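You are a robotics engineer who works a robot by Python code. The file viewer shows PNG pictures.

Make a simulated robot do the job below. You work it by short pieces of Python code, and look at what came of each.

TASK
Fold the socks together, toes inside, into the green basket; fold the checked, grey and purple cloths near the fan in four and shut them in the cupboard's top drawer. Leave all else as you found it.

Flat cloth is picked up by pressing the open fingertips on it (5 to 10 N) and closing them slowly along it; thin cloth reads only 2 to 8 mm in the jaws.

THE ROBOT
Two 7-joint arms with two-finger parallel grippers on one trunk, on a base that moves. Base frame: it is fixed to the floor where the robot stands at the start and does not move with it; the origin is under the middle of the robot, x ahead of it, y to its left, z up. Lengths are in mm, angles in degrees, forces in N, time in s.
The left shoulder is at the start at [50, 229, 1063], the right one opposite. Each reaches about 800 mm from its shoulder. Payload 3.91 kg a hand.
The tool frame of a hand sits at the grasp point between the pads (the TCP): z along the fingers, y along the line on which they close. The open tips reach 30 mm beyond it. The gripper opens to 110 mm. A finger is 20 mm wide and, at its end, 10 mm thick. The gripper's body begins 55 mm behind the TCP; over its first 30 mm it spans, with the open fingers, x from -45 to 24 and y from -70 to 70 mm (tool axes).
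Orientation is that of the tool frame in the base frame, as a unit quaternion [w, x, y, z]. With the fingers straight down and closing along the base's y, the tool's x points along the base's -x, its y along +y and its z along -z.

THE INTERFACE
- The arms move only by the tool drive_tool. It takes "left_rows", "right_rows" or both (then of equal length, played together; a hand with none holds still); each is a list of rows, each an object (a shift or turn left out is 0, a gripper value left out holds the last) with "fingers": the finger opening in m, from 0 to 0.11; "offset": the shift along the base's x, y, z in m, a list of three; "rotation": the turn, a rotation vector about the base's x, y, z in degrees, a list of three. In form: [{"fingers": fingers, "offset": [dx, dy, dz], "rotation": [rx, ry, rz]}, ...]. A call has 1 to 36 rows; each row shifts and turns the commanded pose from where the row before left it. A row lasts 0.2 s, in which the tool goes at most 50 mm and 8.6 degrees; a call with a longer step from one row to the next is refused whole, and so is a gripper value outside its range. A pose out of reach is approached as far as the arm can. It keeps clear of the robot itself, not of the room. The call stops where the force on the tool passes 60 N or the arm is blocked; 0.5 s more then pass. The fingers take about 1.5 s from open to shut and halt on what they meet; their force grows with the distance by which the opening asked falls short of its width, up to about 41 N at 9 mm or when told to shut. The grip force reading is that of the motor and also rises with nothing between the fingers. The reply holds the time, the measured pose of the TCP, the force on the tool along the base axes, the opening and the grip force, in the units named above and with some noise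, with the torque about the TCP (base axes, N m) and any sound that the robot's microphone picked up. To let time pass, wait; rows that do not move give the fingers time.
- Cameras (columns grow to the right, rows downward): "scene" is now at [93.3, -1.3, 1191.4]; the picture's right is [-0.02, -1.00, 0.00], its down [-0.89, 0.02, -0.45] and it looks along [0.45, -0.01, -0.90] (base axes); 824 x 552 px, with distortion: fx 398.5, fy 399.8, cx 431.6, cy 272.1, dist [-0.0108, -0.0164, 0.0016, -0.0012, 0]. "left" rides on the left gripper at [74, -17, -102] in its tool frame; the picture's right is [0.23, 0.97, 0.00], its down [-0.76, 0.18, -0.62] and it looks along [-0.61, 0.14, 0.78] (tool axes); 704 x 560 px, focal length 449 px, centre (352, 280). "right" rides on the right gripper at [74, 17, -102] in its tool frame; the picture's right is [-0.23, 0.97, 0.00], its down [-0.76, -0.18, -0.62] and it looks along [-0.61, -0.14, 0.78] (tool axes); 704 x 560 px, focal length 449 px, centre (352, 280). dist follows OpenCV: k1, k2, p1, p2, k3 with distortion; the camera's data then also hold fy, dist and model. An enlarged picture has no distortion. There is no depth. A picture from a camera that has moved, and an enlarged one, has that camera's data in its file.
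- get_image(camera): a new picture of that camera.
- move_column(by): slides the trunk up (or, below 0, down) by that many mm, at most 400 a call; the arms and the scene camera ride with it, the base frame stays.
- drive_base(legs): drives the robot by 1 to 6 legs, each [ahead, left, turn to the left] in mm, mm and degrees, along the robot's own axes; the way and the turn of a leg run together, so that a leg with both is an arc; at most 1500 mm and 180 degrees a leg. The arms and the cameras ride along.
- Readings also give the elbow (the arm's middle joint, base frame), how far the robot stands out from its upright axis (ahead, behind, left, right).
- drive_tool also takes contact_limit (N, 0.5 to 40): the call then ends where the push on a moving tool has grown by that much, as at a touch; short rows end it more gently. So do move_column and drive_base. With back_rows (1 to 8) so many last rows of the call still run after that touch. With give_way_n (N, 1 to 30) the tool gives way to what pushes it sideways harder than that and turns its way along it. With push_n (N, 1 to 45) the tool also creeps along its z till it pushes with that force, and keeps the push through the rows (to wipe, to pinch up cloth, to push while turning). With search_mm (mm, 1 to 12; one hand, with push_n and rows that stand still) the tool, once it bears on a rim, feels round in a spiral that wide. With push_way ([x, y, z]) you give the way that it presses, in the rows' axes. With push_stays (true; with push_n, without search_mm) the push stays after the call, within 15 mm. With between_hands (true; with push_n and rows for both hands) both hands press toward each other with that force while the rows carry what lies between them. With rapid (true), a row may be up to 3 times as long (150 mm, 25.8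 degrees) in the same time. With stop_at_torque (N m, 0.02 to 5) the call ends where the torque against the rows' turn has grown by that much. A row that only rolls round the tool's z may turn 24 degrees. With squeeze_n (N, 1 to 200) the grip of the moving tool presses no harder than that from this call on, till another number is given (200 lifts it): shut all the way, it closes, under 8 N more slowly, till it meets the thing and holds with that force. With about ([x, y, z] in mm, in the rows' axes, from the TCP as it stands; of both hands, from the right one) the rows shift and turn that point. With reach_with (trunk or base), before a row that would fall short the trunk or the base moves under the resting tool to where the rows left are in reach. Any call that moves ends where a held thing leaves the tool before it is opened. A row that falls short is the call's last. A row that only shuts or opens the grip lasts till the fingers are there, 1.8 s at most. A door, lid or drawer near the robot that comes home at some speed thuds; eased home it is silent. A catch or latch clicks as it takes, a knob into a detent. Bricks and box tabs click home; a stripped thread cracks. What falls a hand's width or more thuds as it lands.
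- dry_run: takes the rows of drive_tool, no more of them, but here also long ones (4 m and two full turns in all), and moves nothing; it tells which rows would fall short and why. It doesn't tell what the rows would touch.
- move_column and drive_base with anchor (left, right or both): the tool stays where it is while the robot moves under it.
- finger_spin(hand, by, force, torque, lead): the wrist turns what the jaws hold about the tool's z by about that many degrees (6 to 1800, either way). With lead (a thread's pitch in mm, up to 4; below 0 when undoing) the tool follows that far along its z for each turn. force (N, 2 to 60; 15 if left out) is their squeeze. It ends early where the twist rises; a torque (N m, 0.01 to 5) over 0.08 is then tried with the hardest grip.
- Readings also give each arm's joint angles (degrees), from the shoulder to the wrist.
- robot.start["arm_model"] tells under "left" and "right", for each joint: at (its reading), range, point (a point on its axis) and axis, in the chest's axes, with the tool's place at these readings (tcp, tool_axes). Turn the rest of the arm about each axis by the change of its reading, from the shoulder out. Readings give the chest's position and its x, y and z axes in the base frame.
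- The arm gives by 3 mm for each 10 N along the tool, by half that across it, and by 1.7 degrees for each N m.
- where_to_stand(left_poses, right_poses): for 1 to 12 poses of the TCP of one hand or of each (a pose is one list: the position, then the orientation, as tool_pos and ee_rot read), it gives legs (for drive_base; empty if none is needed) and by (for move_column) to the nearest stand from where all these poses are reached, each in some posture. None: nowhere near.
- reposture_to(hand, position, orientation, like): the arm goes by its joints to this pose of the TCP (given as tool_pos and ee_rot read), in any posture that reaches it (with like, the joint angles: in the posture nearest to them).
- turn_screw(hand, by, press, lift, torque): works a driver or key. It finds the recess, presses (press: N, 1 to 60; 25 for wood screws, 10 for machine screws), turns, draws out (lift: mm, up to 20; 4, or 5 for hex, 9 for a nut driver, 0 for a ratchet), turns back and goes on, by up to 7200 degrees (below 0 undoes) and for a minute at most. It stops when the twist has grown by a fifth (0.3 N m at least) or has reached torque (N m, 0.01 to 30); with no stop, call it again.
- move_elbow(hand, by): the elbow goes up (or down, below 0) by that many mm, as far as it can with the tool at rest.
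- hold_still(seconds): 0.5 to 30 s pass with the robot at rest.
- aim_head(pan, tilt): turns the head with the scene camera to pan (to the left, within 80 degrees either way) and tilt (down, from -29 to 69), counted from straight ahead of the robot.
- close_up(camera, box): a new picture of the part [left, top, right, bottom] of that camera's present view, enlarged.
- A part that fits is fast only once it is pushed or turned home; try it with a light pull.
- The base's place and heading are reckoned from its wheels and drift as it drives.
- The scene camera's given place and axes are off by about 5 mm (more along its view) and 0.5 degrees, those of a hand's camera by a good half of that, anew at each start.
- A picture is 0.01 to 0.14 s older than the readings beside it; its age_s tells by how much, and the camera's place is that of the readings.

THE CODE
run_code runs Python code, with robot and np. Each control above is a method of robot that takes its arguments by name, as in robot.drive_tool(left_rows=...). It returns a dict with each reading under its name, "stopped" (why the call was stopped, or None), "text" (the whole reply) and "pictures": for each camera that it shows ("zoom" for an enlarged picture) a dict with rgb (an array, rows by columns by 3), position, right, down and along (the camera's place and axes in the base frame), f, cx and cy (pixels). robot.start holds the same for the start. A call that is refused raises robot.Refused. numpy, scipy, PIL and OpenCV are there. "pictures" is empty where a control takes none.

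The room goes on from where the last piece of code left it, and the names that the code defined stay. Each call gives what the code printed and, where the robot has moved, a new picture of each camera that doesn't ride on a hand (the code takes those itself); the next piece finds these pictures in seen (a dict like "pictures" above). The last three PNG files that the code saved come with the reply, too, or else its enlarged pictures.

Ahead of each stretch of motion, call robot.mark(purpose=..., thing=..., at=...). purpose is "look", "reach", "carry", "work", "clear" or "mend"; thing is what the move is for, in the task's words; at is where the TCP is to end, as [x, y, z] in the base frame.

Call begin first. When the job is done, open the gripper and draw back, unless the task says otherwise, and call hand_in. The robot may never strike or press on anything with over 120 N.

Request:
begin()

```text
The code runs in /workdir/runs/start0.
clock: 0.0
left_tool_pos: [346.0, 237.5, 504.0]
left_ee_rot: [0.002, 0.001, 1.0, 0.002]
left_contact_force: [0.0, 0.0, 0.0]
left_torque: [0.0, 0.0, 0.0]
left_gripper_width: 110.0
left_grip_force: 0.1
left_joint angles: [-3.4, 5.9, -5.1, 86.3, 5.4, -82.2, 4.6]
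left_elbow: [52.0, 259.1, 754.0]
right_tool_pos: [345.6, -87.1, 514.7]
right_ee_rot: [0.0, 0.004, 1.0, -0.002]
right_contact_force: [0.0, 0.0, 0.0]
right_torque: [0.0, 0.0, 0.0]
right_gripper_width: 110.0
right_grip_force: 0.0
right_joint angles: [14.2, 14.8, -50.9, 82.4, 20.4, -80.9, 46.5]
right_elbow: [136.9, -292.8, 770.9]
trunk travel left (down, up): [-283.0, 220.0]
robot x, y, heading: [2.1, 0.3, 0.0]
stands out: [390.0, 300.0, 310.0, 360.0]
chest position: [0.1, 0.0, 1062.8]
chest axes: [[1.0, 0.0, 0.0], [0.0, 1.0, 0.0], [0.0, 0.0, 1.0]]
head pan, tilt: [-1.2, 63.5]
at 0 s; pictures: scene
```

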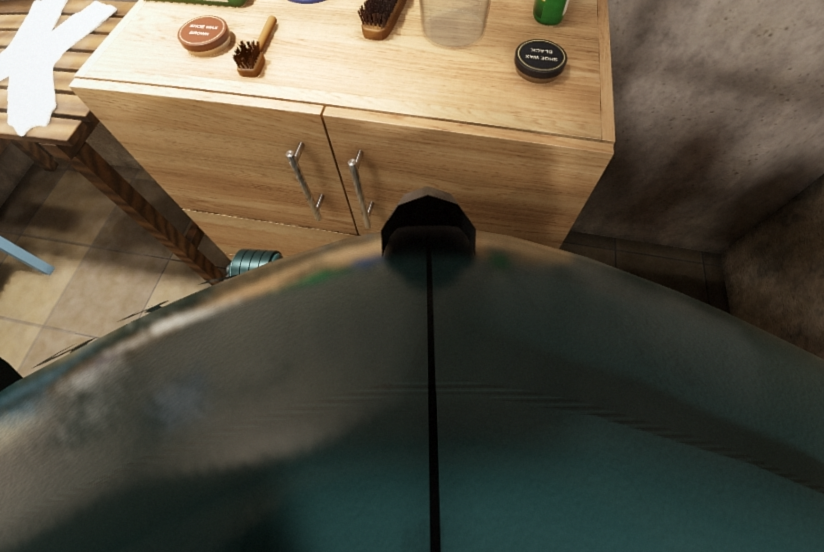

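```python
import numpy as np, json
from PIL import Image
print({k:(v if k not in('pictures',) else list(v.keys())) for k,v in robot.start.items()})
print([m for m in dir(robot) if not m.startswith('_')])
p=robot.start['pictures']['scene']
print({k:v for k,v in p.items() if k!='rgb'})
robot.mark(purpose="look", thing="room", at=[346,237,504])
r=robot.aim_head(pan=0,tilt=25)
print(r['text'])
print(r.keys())
```

```text
{'stopped': None, 'text': 'clock: 0.0\nleft_tool_pos: [346.0, 237.5, 504.0]\nleft_ee_rot: [0.002, 0.001, 1.0, 0.002]\nleft_contact_force: [0.0, 0.0, 0.0]\nleft_torque: [0.0, 0.0, 0.0]\nleft_gripper_width: 110.0\nleft_grip_force: 0.1\nleft_joint angles: [-3.4, 5.9, -5.1, 86.3, 5.4, -82.2, 4.6]\nleft_elbow: [52.0, 259.1, 754.0]\nright_tool_pos: [345.6, -87.1, 514.7]\nright_ee_rot: [0.0, 0.004, 1.0, -0.002]\nright_contact_force: [0.0, 0.0, 0.0]\nright_torque: [0.0, 0.0, 0.0]\nright_gripper_width: 110.0\nright_grip_force: 0.0\nright_joint angles: [14.2, 14.8, -50.9, 82.4, 20.4, -80.9, 46.5]\nright_elbow: [136.9, -292.8, 770.9]\ntrunk travel left (down, up): [-283.0, 220.0]\nrobot x, y, heading: [2.1, 0.3, 0.0]\nstands out: [390.0, 300.0, 310.0, 360.0]\nchest position: [0.1, 0.0, 1062.8]\nchest axes: [[1.0, 0.0, 0.0], [0.0, 1.0, 0.0], [0.0, 0.0, 1.0]]\nhead pan, tilt: [-1.2, 63.5]', 'clock': 0.0, 'left_tool_pos': [346.0, 237.5, 504.0], 'left_ee_rot': [0.002, 0.001, 1.0, 0.002], 'left_contact_force': [0.0, 0.0, 0.0], 'left_torque': [0.0, 0.0, 0.0], 'left_gripper_width': 110.0, 'left_grip_force': 0.1, 'left_joint angles': [-3.4, 5.9, -5.1, 86.3, 5.4, -82.2, 4.6], 'left_elbow': [52.0, 259.1, 754.0], 'right_tool_pos': [345.6, -87.1, 514.7], 'right_ee_rot': [0.0, 0.004, 1.0, -0.002], 'right_contact_force': [0.0, 0.0, 0.0], 'right_torque': [0.0, 0.0, 0.0], 'right_gripper_width':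 110.0, 'right_grip_force': 0.0, 'right_joint angles': [14.2, 14.8, -50.9, 82.4, 20.4, -80.9, 46.5], 'right_elbow': [136.9, -292.8, 770.9], 'trunk travel left (down, up)': [-283.0, 220.0], 'robot x, y, heading': [2.1, 0.3, 0.0], 'stands out': [390.0, 300.0, 310.0, 360.0], 'chest position': [0.1, 0.0, 1062.8], 'chest axes': [[1.0, 0.0, 0.0], [0.0, 1.0, 0.0], [0.0, 0.0, 1.0]], 'head pan, tilt': [-1.2, 63.5], 'pictures': ['scene', 'right', 'left'], 'arm_model': {'left': {'at': [-3.38, 5.91, -5.1, 86.26, 5.4, -82.23, 4.63], 'range': [[-66.0, 170.0], [-23.0, 147.0], [-147.0, 147.0], [2.0, 144.0], [-164.0, 164.0], [-115.0, 115.0], [-172.0, 172.0]], 'point': [[50.0, 164.6, 0.0], [50.0, 229.0, 0.0], [44.6, 238.6, -92.3], [51.7, 259.1, -309.2], [144.1, 253.5, -341.6], [345.6, 236.8, -368.6], [345.8, 237.0, -423.6]], 'axis': [[0.0, -1.0, 0.0], [0.9983, 0.0, -0.0589], [0.0586, -0.1029, 0.993], [-0.0949, -0.9907, -0.0971], [-0.9878, 0.0816, 0.1325], [-0.0828, -0.9966, -0.0037], [-0.0031, -0.0035, 1.0]], 'slides': [False, False, False, False, False, False, False], 'tcp': [346.2, 237.5, -558.6], 'tool_axes': [[-1.0, 0.0021, -0.0031], [0.0021, 1.0, 0.0035], [0.0031, 0.0035, -1.0]]}, 'right': {'at': [14.22, 14.75, -50.95, 82.4, 20.4, -80.85, 46.52], 'range': [[-66.0, 170.0], [-23.0, 147.0], [-147.0, 147.0], [2.0, 144.0], [-164.0, 164.0], [-115.0, 115.0], [-172.0, 172.0]], 'point': [[50.0, -164.6, 0.0], [50.0, -229.0, 0.0], [72.1, -252.7, -87.2], [136.8, -292.9, -291.3], [205.6, -231.7, -325.2], [345.3, -86.8, -358.0], [345.3, -86.9, -413.0]], 'axis': [[0.0, -1.0, 0.0], [-0.9694, 0.0, -0.2457], [0.2376, -0.2546, -0.9374], [0.7133, -0.6093, 0.3463], [0.685, 0.7106, -0.1606], [0.7203, -0.6937, 0.0023], [0.0005, -0.0028, -1.0]], 'slides': [False, False, False, False, False, False, False], 'tcp':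 [345.4, -87.3, -548.0], 'tool_axes': [[-1.0, 0.0078, -0.0005], [0.0078, 1.0, -0.0028], [0.0005, -0.0028, -1.0]]}}}
['Refused', 'start']
{'position': array([  93.3,   -1.3, 1191.4]), 'right': array([-0.0209, -0.9998,  0.    ]), 'down': array([-0.8948,  0.0187, -0.446 ]), 'along': array([ 0.4459, -0.0093, -0.895 ]), 'f': 398.5, 'cx': 431.6, 'cy': 272.1, 'fy': 399.8, 'dist': array([-0.0108, -0.0164,  0.0016, -0.0012,  0.    ]), 'model': 'radial', 'age_s': 0.031}
clock: 1.4
left_tool_pos: [346.0, 237.5, 504.0]
left_ee_rot: [0.002, 0.001, 1.0, 0.002]
left_contact_force: [-0.2, 0.0, 0.2]
left_torque: [0.0, -0.02, 0.0]
left_gripper_width: 110.0
left_grip_force: 0.0
left_joint angles: [-3.4, 5.9, -5.1, 86.3, 5.4, -82.2, 4.6]
left_elbow: [52.0, 259.1, 754.0]
right_tool_pos: [345.6, -87.1, 514.7]
right_ee_rot: [0.0, 0.004, 1.0, -0.002]
right_contact_force: [-0.1, -0.2, -0.1]
right_torque: [0.02, -0.01, 0.0]
right_gripper_width: 110.0
right_grip_force: 0.0
right_joint angles: [14.2, 14.8, -50.9, 82.4, 20.4, -80.8, 46.5]
right_elbow: [136.9, -292.8, 770.9]
trunk travel left (down, up): [-283.0, 220.0]
robot x, y, heading: [2.1, 0.3, 0.0]
stands out: [390.0, 300.0, 310.0, 360.0]
chest position: [0.1, 0.0, 1062.8]
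chest axes: [[1.0, 0.0, 0.0], [0.0, 1.0, 0.0], [0.0, 0.0, 1.0]]
head pan, tilt: [-0.1, 24.9]
dict_keys(['stopped', 'text', 'clock', 'left_tool_pos', 'left_ee_rot', 'left_contact_force', 'left_torque', 'left_gripper_width', 'left_grip_force', 'left_joint angles', 'left_elbow', 'right_tool_pos', 'right_ee_rot', 'right_contact_force', 'right_torque', 'right_gripper_width', 'right_grip_force', 'right_joint angles', 'right_elbow', 'trunk travel left (down, up)', 'robot x, y, heading', 'stands out', 'chest position', 'chest axes', 'head pan, tilt', 'pictures'])
at 1 s; pictures: scene
```

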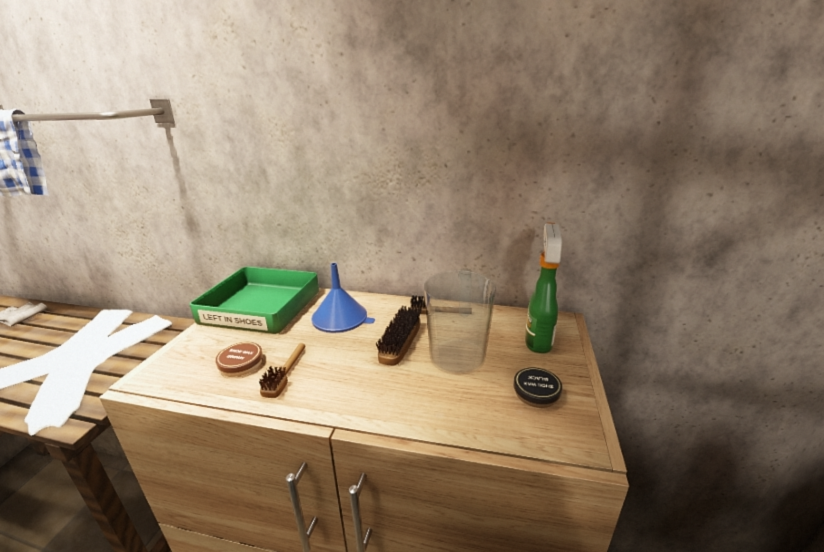

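```python
import pickle, os
PICS={}
def save(p,name):
    PICS[name]=p
    Image.fromarray(p['rgb']).save(name+'.png')
def look(pan,tilt,name):
    r=robot.aim_head(pan=pan,tilt=tilt)
    p=robot.get_image(camera='scene')['pictures']['scene']
    save(p,name); return p
PICS['s0']=robot.start['pictures']['scene']; PICS['s1']=seen['scene']
look(45,25,'a45'); look(80,20,'a80')
```

```text
at 4 s; pictures: scene, a45.png, a80.png
```

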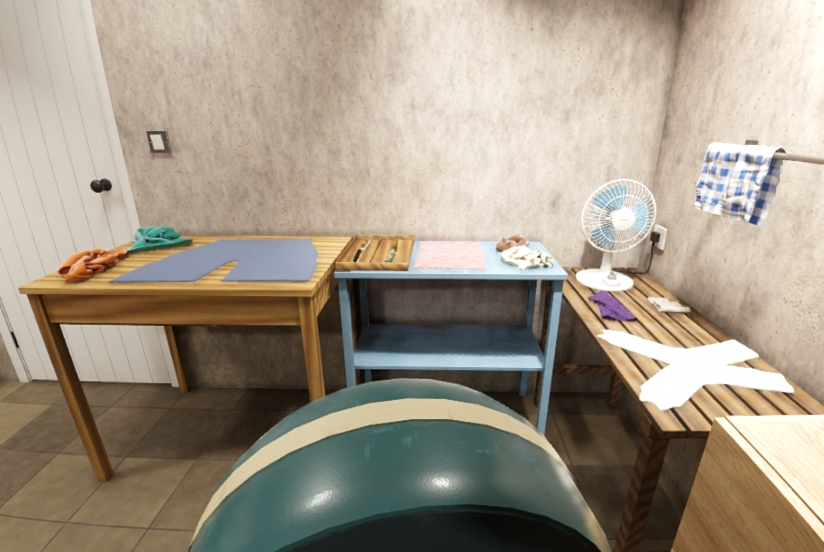

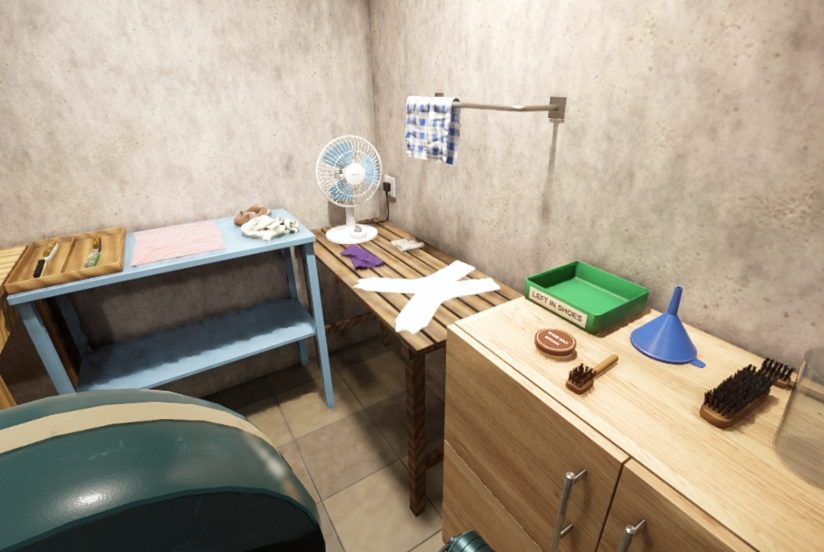

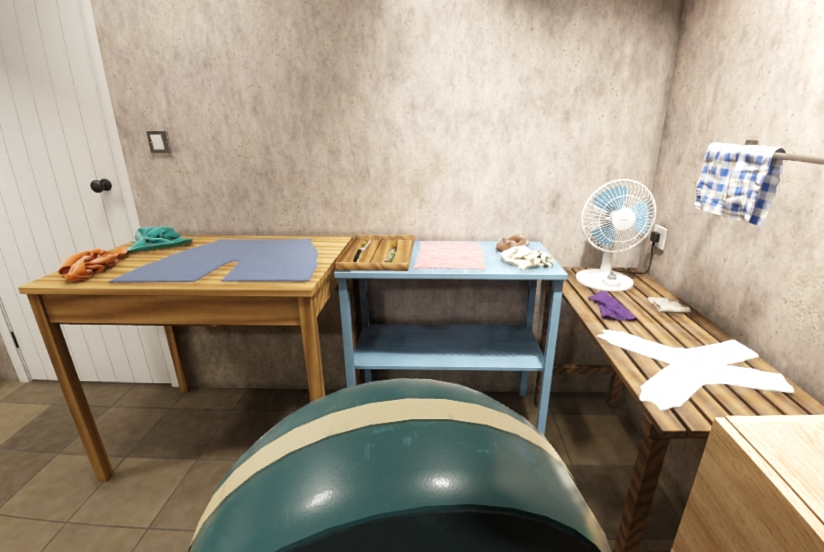

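```python
def zoom(cam,box,name):
    r=robot.close_up(camera=cam,box=box)
    p=r['pictures']['zoom']; save(p,name); return p
zoom('scene',[560,110,824,290],'z1')
zoom('scene',[570,250,824,420],'z2')
look(-75,20,'m75')
```

```text
at 7 s; pictures: scene, z1.png, z2.png, m75.png
```

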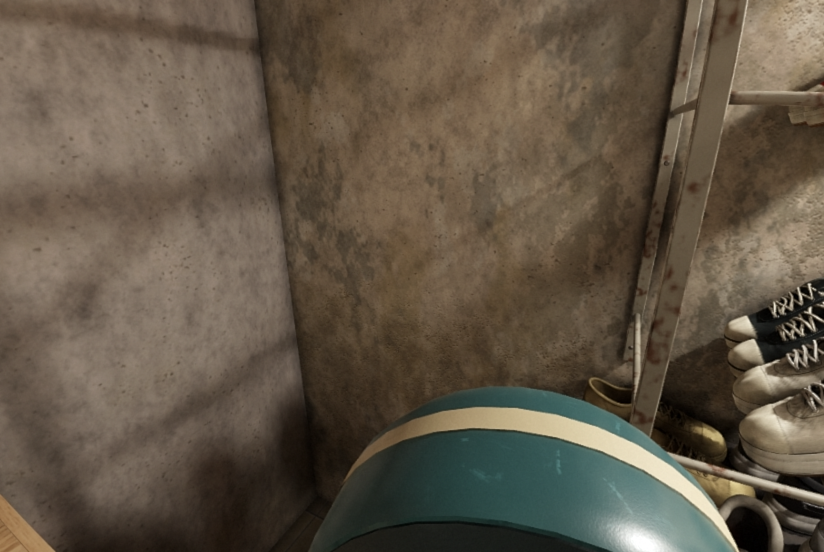

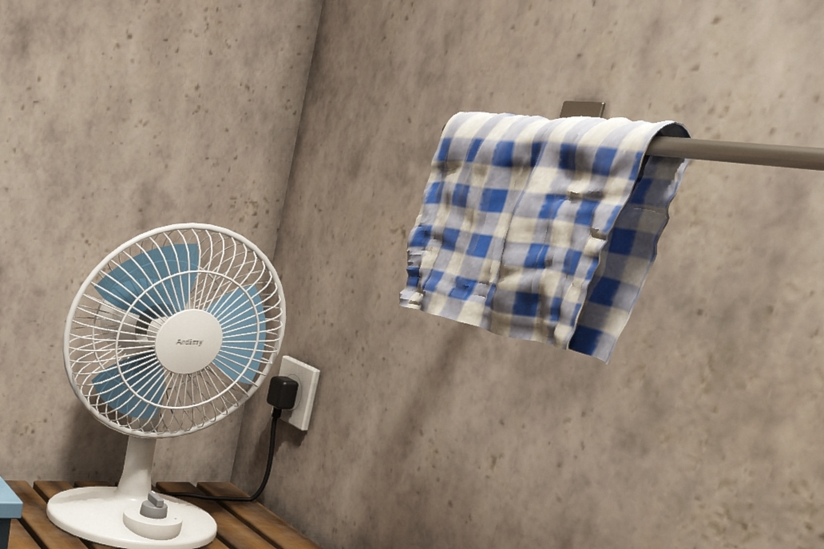

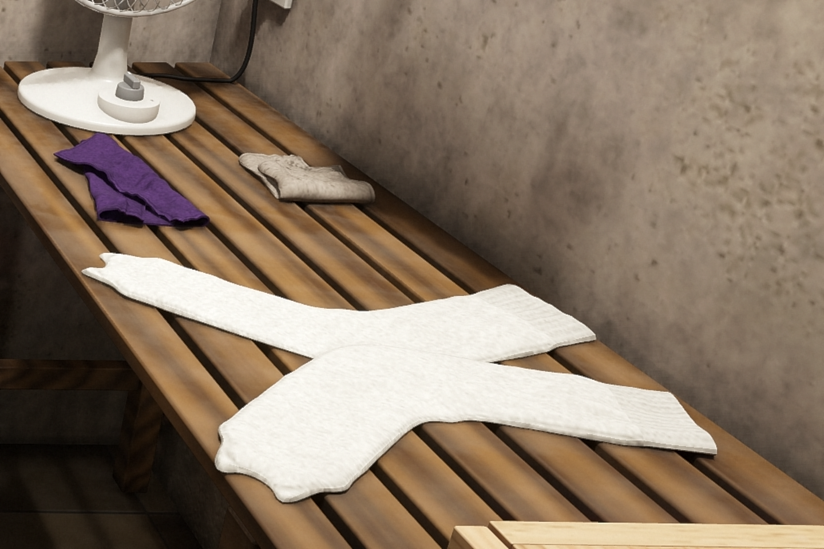

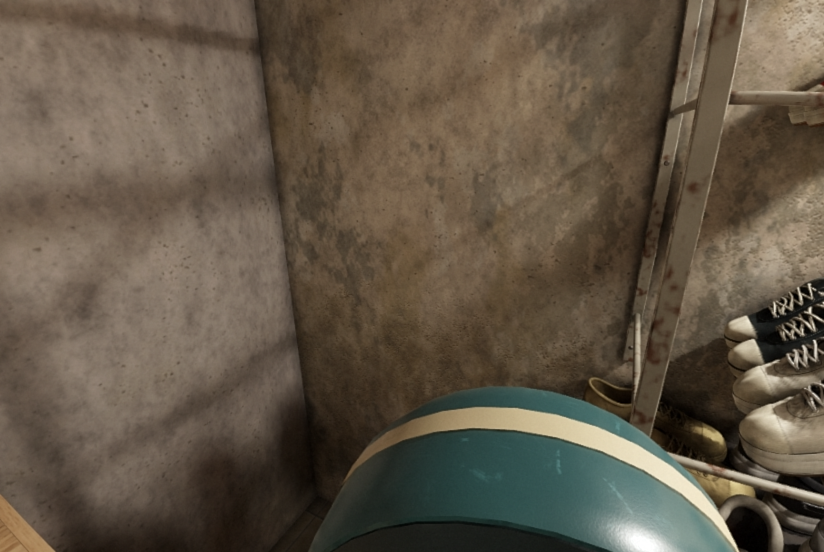

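```python
import cv2
from scipy.spatial.transform import Rotation as Rot
np.set_printoptions(precision=1,suppress=True,linewidth=160)
def Kof(p): return np.array([[p['f'],0,p['cx']],[0,p.get('fy',p['f']) or p['f'],p['cy']],[0,0,1.]])
def Dof(p):
    d=p.get('dist'); return np.zeros(5) if d is None else np.array(d,float)
def Rof(p): return np.array([p['right'],p['down'],p['along']],float).T
def P_(p): return PICS[p] if isinstance(p,str) else p
def ray(p,u,v):
    p=P_(p)
    n=cv2.undistortPoints(np.array([[[u,v]]],float),Kof(p),Dof(p))[0,0]
    d=Rof(p)@np.array([n[0],n[1],1]); return np.array(p['position'],float),d/np.linalg.norm(d)
def onz(p,u,v,z):
    o,d=ray(p,u,v); return o+d*(z-o[2])/d[2]
def onplane(p,u,v,pt,n):
    o,d=ray(p,u,v); n=np.array(n,float); return o+d*((np.array(pt)-o)@n)/(d@n)
def proj(p,X):
    p=P_(p); X=np.atleast_2d(np.array(X,float))
    c=(X-p['position'])@Rof(p)
    uv,_=cv2.projectPoints(c,np.zeros(3),np.zeros(3),Kof(p),Dof(p)); return uv[:,0]
def tri(*obs):
    A=np.zeros((3,3));b=np.zeros(3);rs=[]
    for p,u,v in obs:
        o,d=ray(p,u,v);M=np.eye(3)-np.outer(d,d);A+=M;b+=M@o;rs.append((o,M))
    X=np.linalg.solve(A,b); return X,[float(np.linalg.norm(M@(X-o)).round(1)) for o,M in rs]
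def snap(cam,name):
    p=robot.get_image(camera=cam)['pictures'][cam]; save(p,name); return p
snap('left','l0'); snap('right','r0')
# floor points
for n,u,v in [('a80',105,481),('a80',185,392),('a80',20,381),('a45',418,516),('a45',330,407),('m75',318,497),('a80',542,432)]:
    print(n,u,v,onz(n,u,v,0))
for z in (600,650,700,750,800,850):
    print(z,[onz('a45',*q,z) for q in [(418,349),(447,326)]], onz('s1',100,396,z), onz('s1',627,472,z))
```

```text
a80 105 481 [-983.9 1422.     0. ]
a80 185 392 [-889.6 1965.9    0. ]
a80 20 381 [-1826.7  2203.6     0. ]
a45 418 516 [653.1 683.9   0. ]
a45 330 407 [ 716.2 1303.7    0. ]
m75 318 497 [  729.2 -1022.6     0. ]
a80 542 432 [ 769.3 1388.5    0. ]
600 [array([705.9, 727.9, 600. ]), array([846. , 750.3, 600. ])] [836.4 773.8 600. ] [ 636.2 -366.1  600. ]
650 [array([658.9, 676.9, 650. ]), array([788.1, 697.6, 650. ])] [781.4 714.  650. ] [ 596.7 -337.9  650. ]
700 [array([611.8, 625.9, 700. ]), array([730.2, 644.8, 700. ])] [726.5 654.2 700. ] [ 557.2 -309.6  700. ]
750 [array([564.7, 574.8, 750. ]), array([672.3, 592.1, 750. ])] [671.5 594.5 750. ] [ 517.6 -281.3  750. ]
800 [array([517.7, 523.8, 800. ]), array([614.5, 539.3, 800. ])] [616.5 534.7 800. ] [ 478.1 -253.   800. ]
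850 [array([470.6, 472.8, 850. ]), array([556.6, 486.6, 850. ])] [561.5 474.9 850. ] [ 438.6 -224.8  850. ]
at 7 s; pictures: l0.png, r0.png
```

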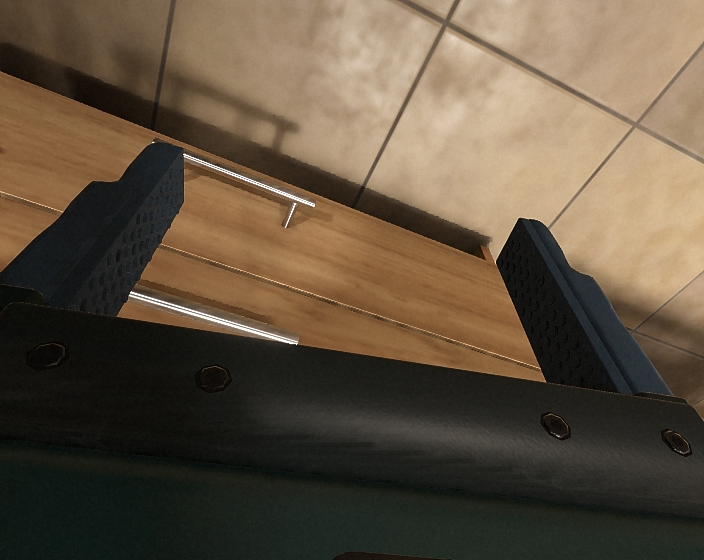

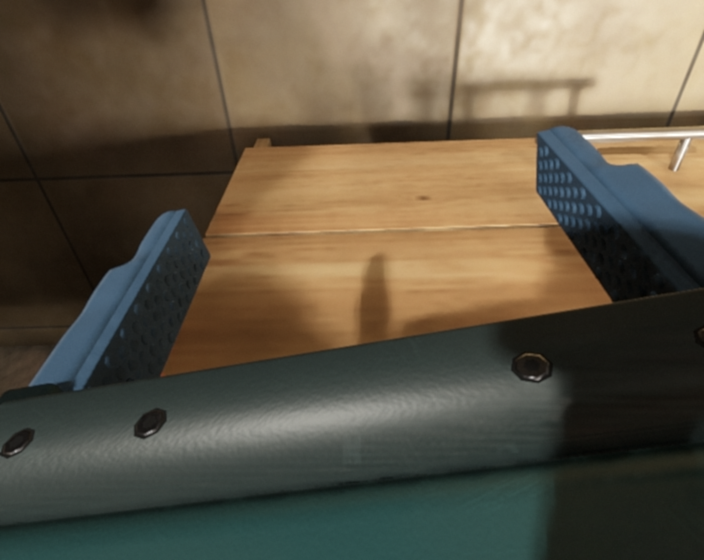

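```python
robot.mark(purpose="look", thing="green basket", at=[-490,600,504])
r=robot.drive_base(legs=[[0,400,90]])
print(r['stopped'],r['robot x, y, heading'],r['left_tool_pos'],r['right_tool_pos'])
snap('scene','b0')
look(75,18,'b75')
```

```text
None [-259.8, 249.0, 90.3] [-497.6, 595.2, 504.1] [-172.9, 596.1, 514.7]
at 14 s; pictures: scene, b0.png, b75.png
```

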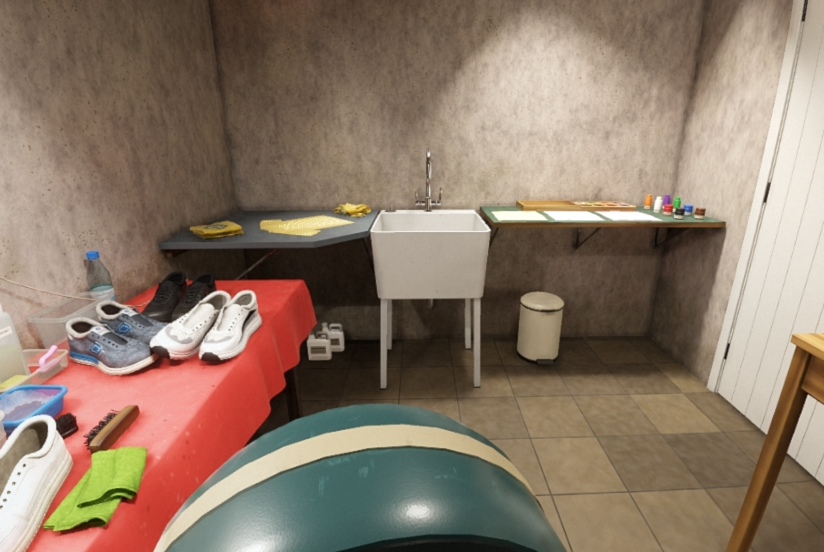

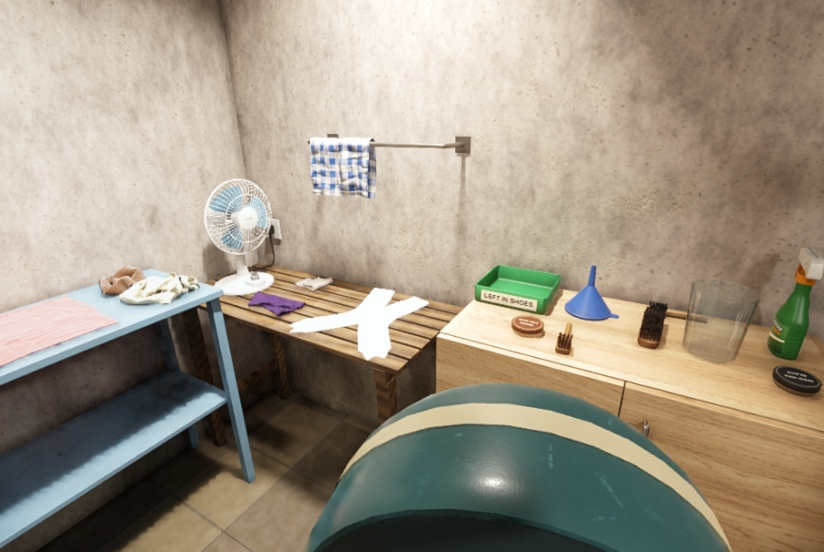

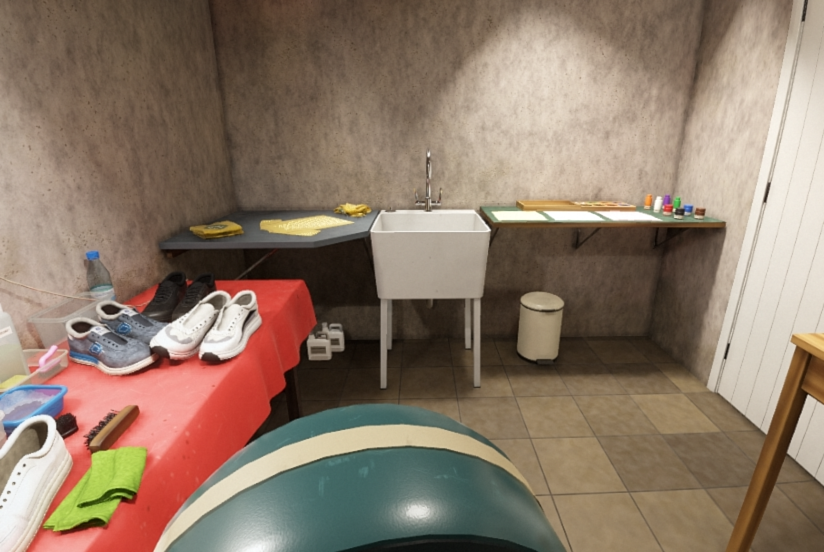

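```python
look(-45,25,'c45')
p=PICS['c45']
print(proj(p,[[800,1000,650],[1000,1200,1100],[800,400,800]]))
zoom('scene',[300,220,620,434],'c45z1')
zoom('scene',[330,70,630,270],'c45z2')
```

```text
[[506.  286.9]
 [502.5 132.9]
 [737.1 315.2]]
at 17 s; pictures: scene, c45.png, c45z1.png, c45z2.png
```

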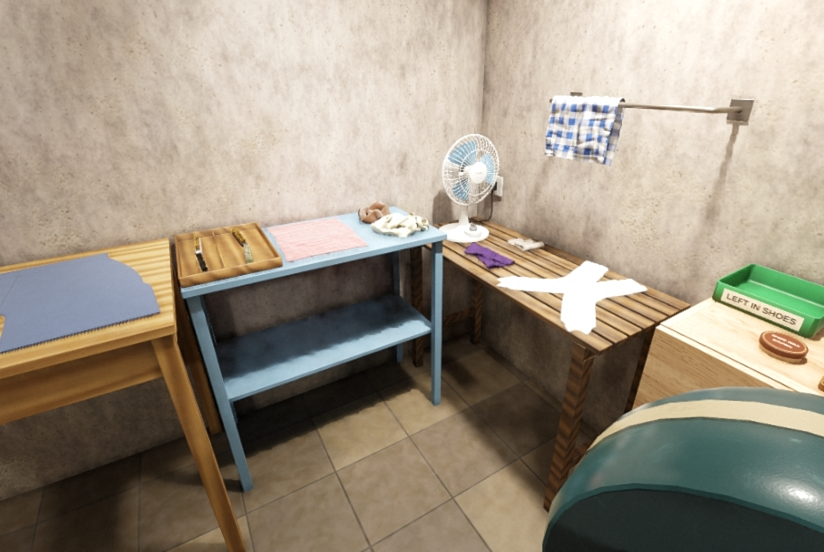

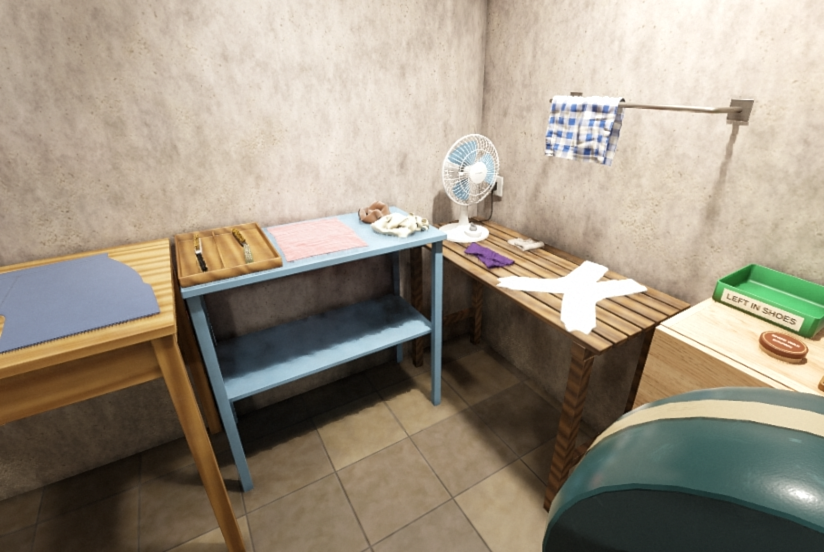

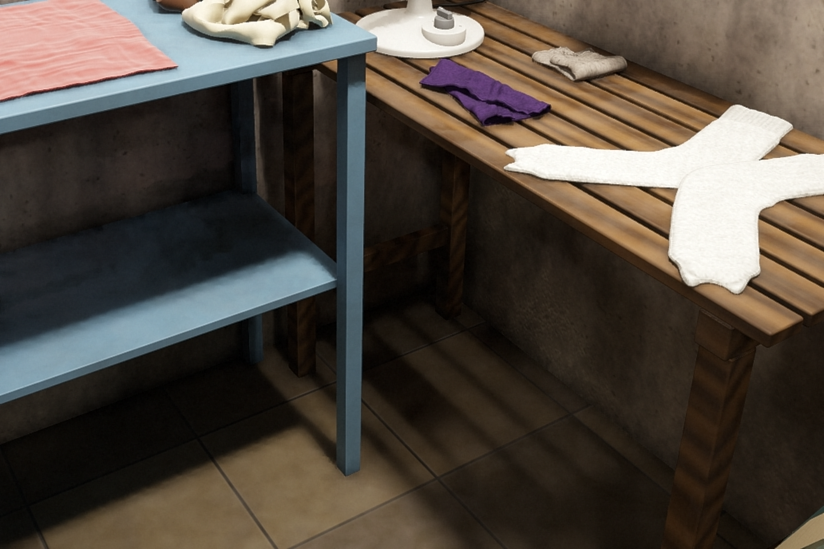

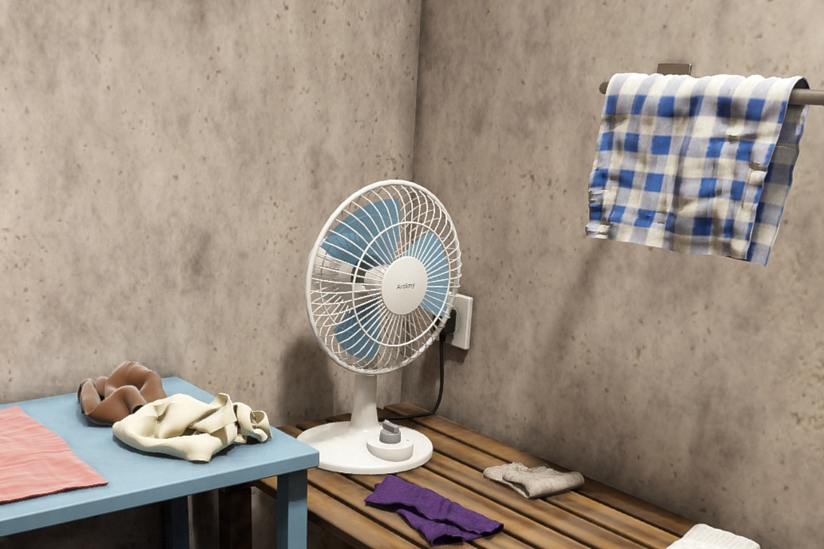

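```python
T={}
T['fanknob']=tri(('z2',131,78),('c45z1',441,10),('z1',155,496),('c45z2',390,424))
T['purple_corner']=tri(('z2',208,221),('c45z1',551,107),('c45z2',503,527))
T['purple_far']=tri(('z2',55,155),('c45z1',420,84))
T['sock_toe']=tri(('z2',83,272),('c45z1',504,168))
T['sock_cuff']=tri(('z2',595,340),('c45z1',792,128))
T['table_corner']=tri(('a45',418,349),('c45z1',772,335),('b0',397,372))
T['cab_corner']=tri(('a45',447,326),('c45',656,327),('b0',437,336),('s1',100,396),('s0',70,84))
T['cab_cornerR']=tri(('s1',627,472),('s0',615,143))
T['rail_mount']=tri(('a45',557,108),('c45',740,111),('b0',463,145),('s1',162,112))
T['chk_BL']=tri(('z1',400,305),('c45z2',586,236))
T['chk_BR']=tri(('z1',566,349),('c45z2',748,261))
T['chk_BRback']=tri(('z1',608,363),('c45z2',766,266))
T['chk_railR']=tri(('z1',648,146),('c45z2',792,96))
T['blue_corner']=tri(('a45',315,236),('c45z1',376,38),('b0',222,290))
T['fan_hub']=tri(('z1',189,342),('c45z2',405,286))
for k,v in T.items(): print(k,v)
for n,u,v in [('c45z1',348,475),('c45',247,491),('c45',549,511),('c45z1',304,376),('c45z1',450,318)]:
    print(n,u,v,onz(n,u,v,0))
```

```text
fanknob (array([ 834.2, 1180.6,  815.4]), [1.0, 2.0, 0.2, 1.9])
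purple_corner (array([774. , 959.8, 760.7]), [0.8, 0.4, 0.8])
purple_far (array([ 716.4, 1115.6,  762.3]), [0.7, 0.7])
sock_toe (array([629.5, 919.1, 746. ]), [0.4, 0.4])
sock_cuff (array([934.9, 737.7, 756.1]), [2.3, 2.3])
table_corner (array([584.8, 597. , 719.2]), [7.5, 2.4, 5.3])
cab_corner (array([584. , 502.3, 824.7]), [8.2, 3.3, 4.5, 3.6, 4.6])
cab_cornerR (array([ 499.1, -268.3,  773.3]), [0.2, 0.2])
rail_mount (array([ 945.7,  524.4, 1207.1]), [5.4, 3.4, 3.8, 4.2])
chk_BL (array([ 874.4,  956.5, 1067.2]), [0.3, 0.3])
chk_BR (array([ 828.9,  762.6, 1072.4]), [2.0, 2.0])
chk_BRback (array([ 862.1,  758.5, 1063.2]), [0.9, 0.9])
chk_railR (array([ 837.6,  753.8, 1209.9]), [0.0, 0.0])
blue_corner (array([ 662.4, 1138. ,  831.1]), [1.1, 3.0, 3.3])
fan_hub (array([ 830.3, 1162. ,  992. ]), [0.2, 0.2])
c45z1 348 475 [ 744.5 1265.7    0. ]
c45 247 491 [   1.5 1436.     0. ]
c45 549 511 [670.6 672.7   0. ]
c45z1 304 376 [ 870.2 1508.3    0. ]
c45z1 450 318 [1214.9 1432.4    0. ]
at 17 s; pictures: none, as the robot has not moved
```

```python
def edir(p,a,b,z=700):
    A=onz(p,*a,z);B=onz(p,*b,z);d=B-A;return np.degrees(np.arctan2(d[1],d[0])).round(1),A,B
print('cab s1',edir('s1',(627,472),(100,396),800))
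print('cab s0',edir('s0',(615,143),(70,84),800))
print('cab b0',edir('b0',(823,432),(437,336),800))
print('tab c45z1',edir('c45z1',(772,335),(365,93),680))
print('tab z2',edir('z2',(255,548),(0,178),680))
print('blue c45',edir('c45',(182,291),(447,234),780))
print('blue a45',edir('a45',(8,299),(315,236),780))
for z in (660,680,700,720):
    print(z,'corner',onz('c45z1',772,335,z),'back',onz('c45',690,303,z),'fan',onz('c45z1',420,35,z),'purple',onz('c45z1',485,92,z),'grey',onz('c45z1',580,65,z))
print(PICS['c45']['position'])
```

```text
cab s1 (np.float64(80.0), array([ 478.1, -253. ,  800. ]), array([616.5, 534.7, 800. ]))
cab s0 (np.float64(79.7), array([ 473.2, -251.5,  800. ]), array([614.3, 528.5, 800. ]))
cab b0 (np.float64(78.1), array([ 480.9, -178. ,  800. ]), array([625.6, 508.6, 800. ]))
tab c45z1 (np.float64(77.3), array([637.9, 614.3, 680. ]), array([ 787.3, 1277.8,  680. ]))
tab z2 (np.float64(77.8), array([609. , 663.2, 680. ]), array([ 733.9, 1239.3,  680. ]))
blue c45 (np.float64(-13.1), array([ -13.9, 1420.9,  780. ]), array([ 768.7, 1238.9,  780. ]))
blue a45 (np.float64(-10.7), array([ -53.3, 1421.8,  780. ]), array([ 733.5, 1273. ,  780. ]))
660 corner [667.2 623.7 660. ] back [1091.8  535.3  660. ] fan [1073.5 1421.8  660. ] purple [ 951.3 1187.5  660. ] grey [1146.5 1149.8  660. ]
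680 corner [637.9 614.3 680. ] back [1048.1  528.9  680. ] fan [1030.4 1385.1  680. ] purple [ 912.3 1158.9  680. ] grey [1100.9 1122.4  680. ]
700 corner [608.7 604.9 700. ] back [1004.3  522.5  700. ] fan [ 987.3 1348.5  700. ] purple [ 873.4 1130.3  700. ] grey [1055.3 1095.1  700. ]
720 corner [579.4 595.5 720. ] back [960.6 516.1 720. ] fan [ 944.2 1311.9  720. ] purple [ 834.4 1101.6  720. ] grey [1009.7 1067.7  720. ]
[-191.8  347.3 1247. ]
at 17 s; pictures: none, as the robot has not moved
```

```python
import time
from scipy.spatial.transform import Slerp
ST={}
def upd(r):
    for k,v in r.items():
        if k not in('pictures','text'): ST[k]=v
    return r
def refresh(): 
    r=robot.get_image(camera='scene'); upd(r); return r
r=refresh(); print(list(r.keys()))
PSI=-12.4
def RZ(a): return Rot.from_euler('z',a,degrees=True)
def W(q): return RZ(PSI).apply(np.array(q,float))      # room -> base
def Q(x): return RZ(-PSI).apply(np.array(x,float))     # base -> room
DOWN=Rot.from_quat([0,1,0,0])
def ori(yaw=0,pitch=0,roll=0):
    # room-frame orientation; yaw about z, pitch>0 leans the fingers forward (along the yawed x), roll>0 leans fingers to the left
    return RZ(yaw)*Rot.from_euler('x',roll,degrees=True)*Rot.from_euler('y',-pitch,degrees=True)*DOWN
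def q2r(q): return Rot.from_quat([q[1],q[2],q[3],q[0]])
def r2q(R): q=R.as_quat(); return [float(q[3]),float(q[0]),float(q[1]),float(q[2])]
def pose(h): return Q(ST[h+'_tool_pos']), RZ(-PSI)*q2r(ST[h+'_ee_rot'])
print(Q(onz('b75',303,281,750)),Q(onz('b75',160,520,750)),Q([-259.8,249,0]))
```

```text
['stopped', 'text', 'taken', 'pictures']
[-1877.1  -214.9   750. ] [-847.2 -148.9  750. ] [-307.2  187.4    0. ]
at 17 s; pictures: none, as the robot has not moved
```

```python
ST.update({'left_tool_pos':[-497.6,595.2,504.1],'right_tool_pos':[-172.9,596.1,514.7],
 'left_ee_rot':r2q(RZ(90.3)*q2r([0.002,0.001,1.0,0.002])),'right_ee_rot':r2q(RZ(90.3)*q2r([0,0.004,1.0,-0.002])),
 'left_gripper_width':110,'right_gripper_width':110,'robot x, y, heading':[-259.8,249.0,90.3]})
FING={'left':110.,'right':110.}
def show(hs=('left','right')):
    for h in hs:
        p,R=pose(h); z=R.apply([0,0,1]); y=R.apply([0,1,0])
        print(h,'p',p,'z',np.round(z,2).tolist(),'y',np.round(y,2).tolist(),'w',ST[h+'_gripper_width'],'gf',ST.get(h+'_grip_force'),'F',Q(ST.get(h+'_contact_force',[0,0,0])),'elb',Q(ST.get(h+'_elbow',[0,0,0])),'q',ST.get(h+'_joint angles'))
    x,y,hd=ST['robot x, y, heading']; print('robot',Q([x,y,0])[:2],round(hd-PSI,1),'chest z',ST.get('chest position',[0,0,0])[2],'t',ST.get('clock'),'stopped',ST.get('stopped'))
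def mkrows(wps,smooth=0.4,start=None):
    """wps: list of dicts: left/right=(p,R,f) in the room frame (None = keep), v mm/s, w deg/s, T least time"""
    hs=[h for h in('left','right') if any(h in w for w in wps)]
    cur={h:(list(start[h]) if start and h in start else [*pose(h),FING[h]]) for h in hs}
    ts=[0.];keys={h:[tuple(cur[h])] for h in hs}
    for w in wps:
        T=w.get('T',0.02)
        for h in hs:
            g=list(w.get(h,(None,None,None)))+[None]*2
            p=cur[h][0] if g[0] is None else np.array(g[0],float)
            R=cur[h][1] if g[1] is None else g[1]
            f=cur[h][2] if g[2] is None else float(g[2])
            T=max(T,np.linalg.norm(p-cur[h][0])/w.get('v',200),np.degrees((R*cur[h][1].inv()).magnitude())/w.get('w',38),abs(f-cur[h][2])/w.get('fv',70))
            cur[h]=[p,R,f];keys[h].append((p,R,f))
        ts.append(ts[-1]+T)
    tot=ts[-1]+smooth; n=max(1,int(np.ceil(tot/0.2-1e-6))); ts=np.array(ts)*(n*0.2-smooth)/ts[-1]
    out={}
    for h in hs:
        Ps=np.array([k[0] for k in keys[h]]);Fs=np.array([k[2] for k in keys[h]]);sl=Slerp(ts,Rot.concatenate([k[1] for k in keys[h]]))
        pp,RR=Ps[0],keys[h][0][1];rows=[]
        for i in range(1,n+1):
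            tt=np.clip(np.linspace(i*0.2-smooth,i*0.2,11),0,ts[-1])
            p=np.array([np.interp(tt,ts,Ps[:,j]).mean() for j in range(3)]);R=sl(tt).mean();f=np.interp(tt,ts,Fs).mean()
            row={'offset':(W(p-pp)/1000).tolist(),'rotation':W(np.degrees((R*RR.inv()).as_rotvec())).tolist()}
            if np.ptp(Fs)>0: row['fingers']=float(np.clip(f,0,110)/1000)
            rows.append(row);pp,RR=p,R
        out[h+'_rows']=rows
    return out,cur
def dry(wps,**k):
    rows,cur=mkrows(wps,**k); n=len(next(iter(rows.values())))
    if n>36:
        m=int(np.ceil(n/36)); nr={}
        for key,rs in rows.items():
            nr[key]=[]
            for i in range(0,n,m):
                R=Rot.identity();o=np.zeros(3)
                for x in rs[i:i+m]: R=Rot.from_rotvec(np.radians(x['rotation']))*R;o+=x['offset']
                nr[key].append({'offset':o.tolist(),'rotation':np.degrees(R.as_rotvec()).tolist()})
        rows=nr
    r=robot.dry_run(**rows); print('dry',n,'rows:',r['text']); return r
def extra(r):
    known=('clock','left_','right_','trunk travel','robot x','stands out','chest ','head pan')
    for l in r['text'].split('\n'):
        if not l.startswith(known): print('  >',l)
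def go(wps,smooth=0.4,quiet=False,**kw):
    rows,cur=mkrows(wps,smooth); n=len(next(iter(rows.values())))
    parts=int(np.ceil(n/36)); m=int(np.ceil(n/parts))
    for i in range(0,n,m):
        r=upd(robot.drive_tool(**{k:v[i:i+m] for k,v in rows.items()},**kw)); extra(r)
        if r['stopped']: break
    for h in cur: FING[h]=cur[h][2]
    for h in cur:
        e=np.linalg.norm(pose(h)[0]-cur[h][0]); a=np.degrees((pose(h)[1]*cur[h][1].inv()).magnitude())
        if e>4 or a>2: print('  !!',h,'off by',round(e,1),'mm',round(a,1),'deg')
    if not quiet: show(list(cur))
    return r
def mark(purpose,thing,at): robot.mark(purpose=purpose,thing=thing,at=[float(x) for x in W(at)])
def RB(q):
    x,y,hd=ST['robot x, y, heading']; return Q(np.array([x,y,0])+RZ(hd).apply(np.array(q,float)))
hd=ST['robot x, y, heading'][2]-PSI
wp=[{'left':(RB([400,270,850]),ori(hd,10)),'right':(RB([400,-270,850]),ori(hd,10))}]
r=dry(wp); print(r.keys())
```

```text
dry 12 rows: every row is in reach
dict_keys(['stopped', 'text', 'every row is in reach', 'pictures'])
at 17 s; pictures: scene
```

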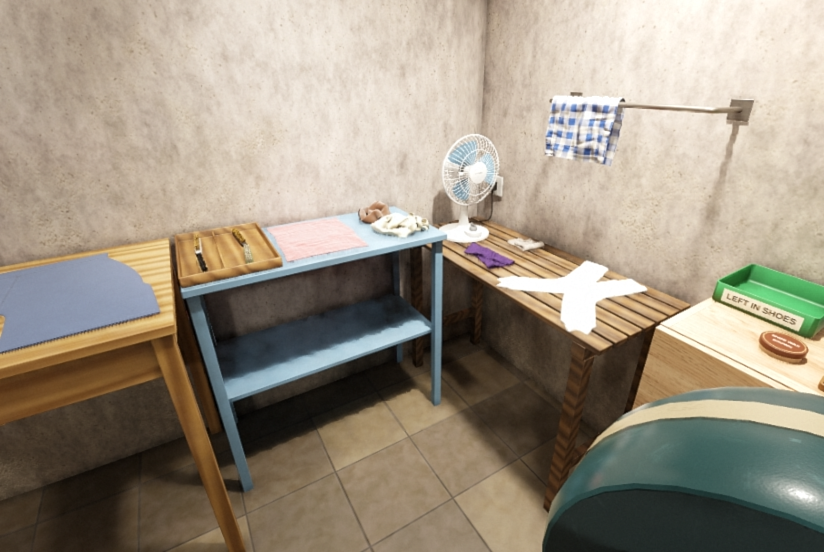

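```python
mark("reach","socks",RB([400,-270,850]))
r=go(wp); print(ST['stands out'],ST['trunk travel left (down, up)'])
```

```text
> left joints allow a turn about the tool's z of: [220.0, -120.0]
  > right joints allow a turn about the tool's z of: [120.0, -220.0]
left p [-659.1  517.6  849.6] z [-0.04, 0.17, -0.99] y [-0.97, -0.22, 0.0] w 110.0 gf 0.1 F [-0.3 -0.1 -0.3] elb [-783.8  262.8  885. ] q [30.6, 46.6, -22.0, 124.4, 57.4, -115.2, 43.7]
right p [-131.7  636.4  850.2] z [-0.04, 0.17, -0.99] y [-0.98, -0.22, 0.0] w 110.0 gf 0.1 F [-0.1 -0.1  0.1] elb [128.4 469.4 945.1] q [42.2, 58.2, -38.9, 124.6, 66.7, -102.8, 50.9]
robot [-307.4  187.4] 102.7 chest z 1063.2 t 19.5 stopped None
[430.0, 300.0, 520.0, 560.0] [-283.0, 220.0]
at 19 s; pictures: scene
```

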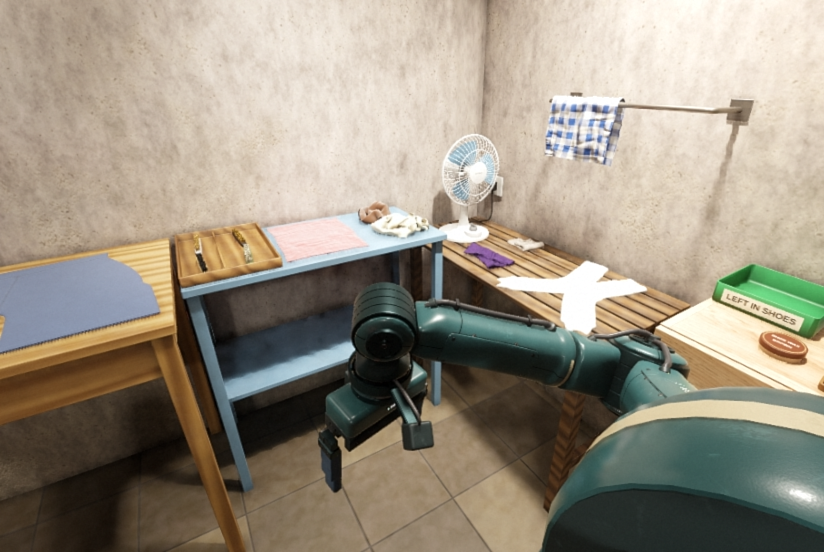

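```python
def twist(a,b,hd_t):
    x,y,hd=ST['robot x, y, heading']; d=RZ(-hd).apply(W([a,b,0])-np.array([x,y,0]))[:2]
    th=np.radians(hd_t+PSI-hd)
    if abs(th)<1e-4: return [float(d[0]),float(d[1]),0.]
    V=np.array([[np.sin(th),-(1-np.cos(th))],[1-np.cos(th),np.sin(th)]])/th
    v=np.linalg.solve(V,d); return [float(v[0]),float(v[1]),float(np.degrees(th))]
mark("reach","socks",[550,680,850])
r=upd(robot.move_elbow(hand='left',by=70)); extra(r); show(['left'])
leg=twist(150,945,0); leg[2]=-100.3; print(leg)
r=upd(robot.drive_base(legs=[leg])); extra(r); show()
r=upd(robot.aim_head(pan=5,tilt=42))
```

```text
left p [-658.5  518.   850.1] z [-0.04, 0.17, -0.99] y [-0.97, -0.22, 0.0] w 110.0 gf 0.0 F [ 0.1 -0.1  0. ] elb [-824.9  254.8  957.1] q [45.6, 60.3, -43.1, 124.5, 68.2, -100.5, 51.8]
robot [-307.4  187.4] 102.7 chest z 1062.2 t 20.5 stopped None
[1006.8518516144237, 133.08540347113018, -100.3]
  > cut short: leg 1
left p [ 486.6 1274.7  850. ] z [0.17, 0.02, -0.99] y [-0.11, 0.99, -0.0] w 110.0 gf 0.2 F [ 0.2 -0.4  0. ] elb [ 244.1 1470.7  956.2] q [45.4, 60.3, -42.9, 124.5, 68.2, -100.6, 51.7]
right p [544.7 738.4 849.2] z [0.17, 0.02, -0.99] y [-0.11, 0.99, 0.0] w 110.0 gf 0.1 F [ 0.4  0.2 -0.2] elb [350.  499.7 943. ] q [42.3, 58.0, -38.9, 124.5, 66.7, -103.0, 50.9]
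robot [120.3 961.5] 6.3 chest z 1062.4 t 25.6 stopped None
at 27 s; pictures: scene
```

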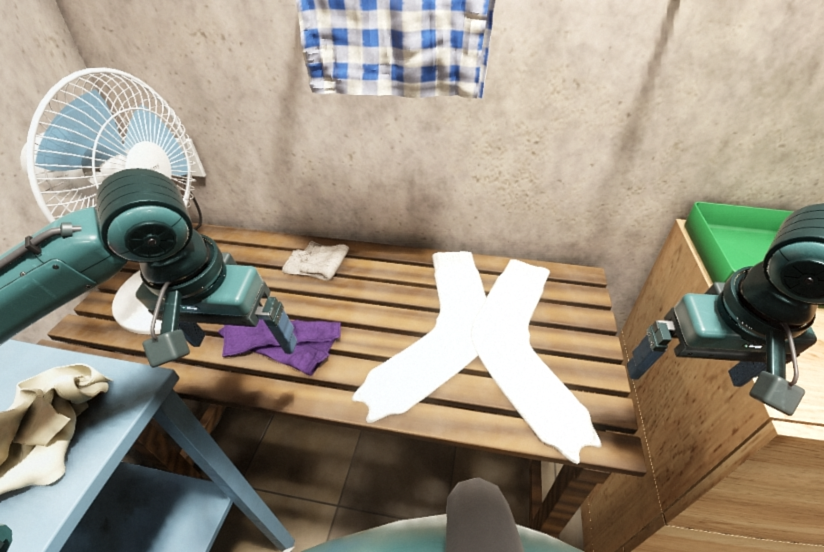

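```python
print(r['text'])
snap('scene','d0'); snap('left','dl'); snap('right','dr')
zoom('scene',[330,230,660,480],'dz1')
print(edir('d0',(645,475),(175,390),680),edir('d0',(605,268),(200,227),680))
```

```text
clock: 27.2
left_tool_pos: [748.5, 1141.3, 850.2]
left_ee_rot: [0.086, 0.053, 0.995, -0.005]
left_contact_force: [-0.1, -0.2, -0.1]
left_torque: [0.03, -0.02, 0.0]
left_gripper_width: 110.0
left_grip_force: 0.0
left_joint angles: [45.4, 60.3, -42.9, 124.5, 68.2, -100.5, 51.7]
left_elbow: [553.0, 1384.0, 957.0]
right_tool_pos: [690.2, 604.6, 849.5]
right_ee_rot: [0.085, 0.054, 0.995, -0.003]
right_contact_force: [0.1, 0.3, -0.1]
right_torque: [-0.04, 0.01, 0.0]
right_gripper_width: 110.0
right_grip_force: 0.1
right_joint angles: [42.3, 58.0, -38.9, 124.5, 66.7, -103.0, 50.9]
right_elbow: [449.1, 412.9, 943.0]
trunk travel left (down, up): [-282.0, 221.0]
robot x, y, heading: [323.7, 913.3, -6.1]
stands out: [430.0, 300.0, 560.0, 560.0]
chest position: [323.0, 914.7, 1062.4]
chest axes: [[0.9942, -0.1079, 0.0], [0.1079, 0.9942, 0.0], [0.0, 0.0, 1.0]]
head pan, tilt: [5.0, 41.9]
(np.float64(78.3), array([639.1, 626.9, 680. ]), array([ 777.8, 1296.4,  680. ])) (np.float64(79.7), array([1044.5,  540.3,  680. ]), array([1207.4, 1433.8,  680. ]))
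at 27 s; pictures: dl.png, dr.png, dz1.png
```

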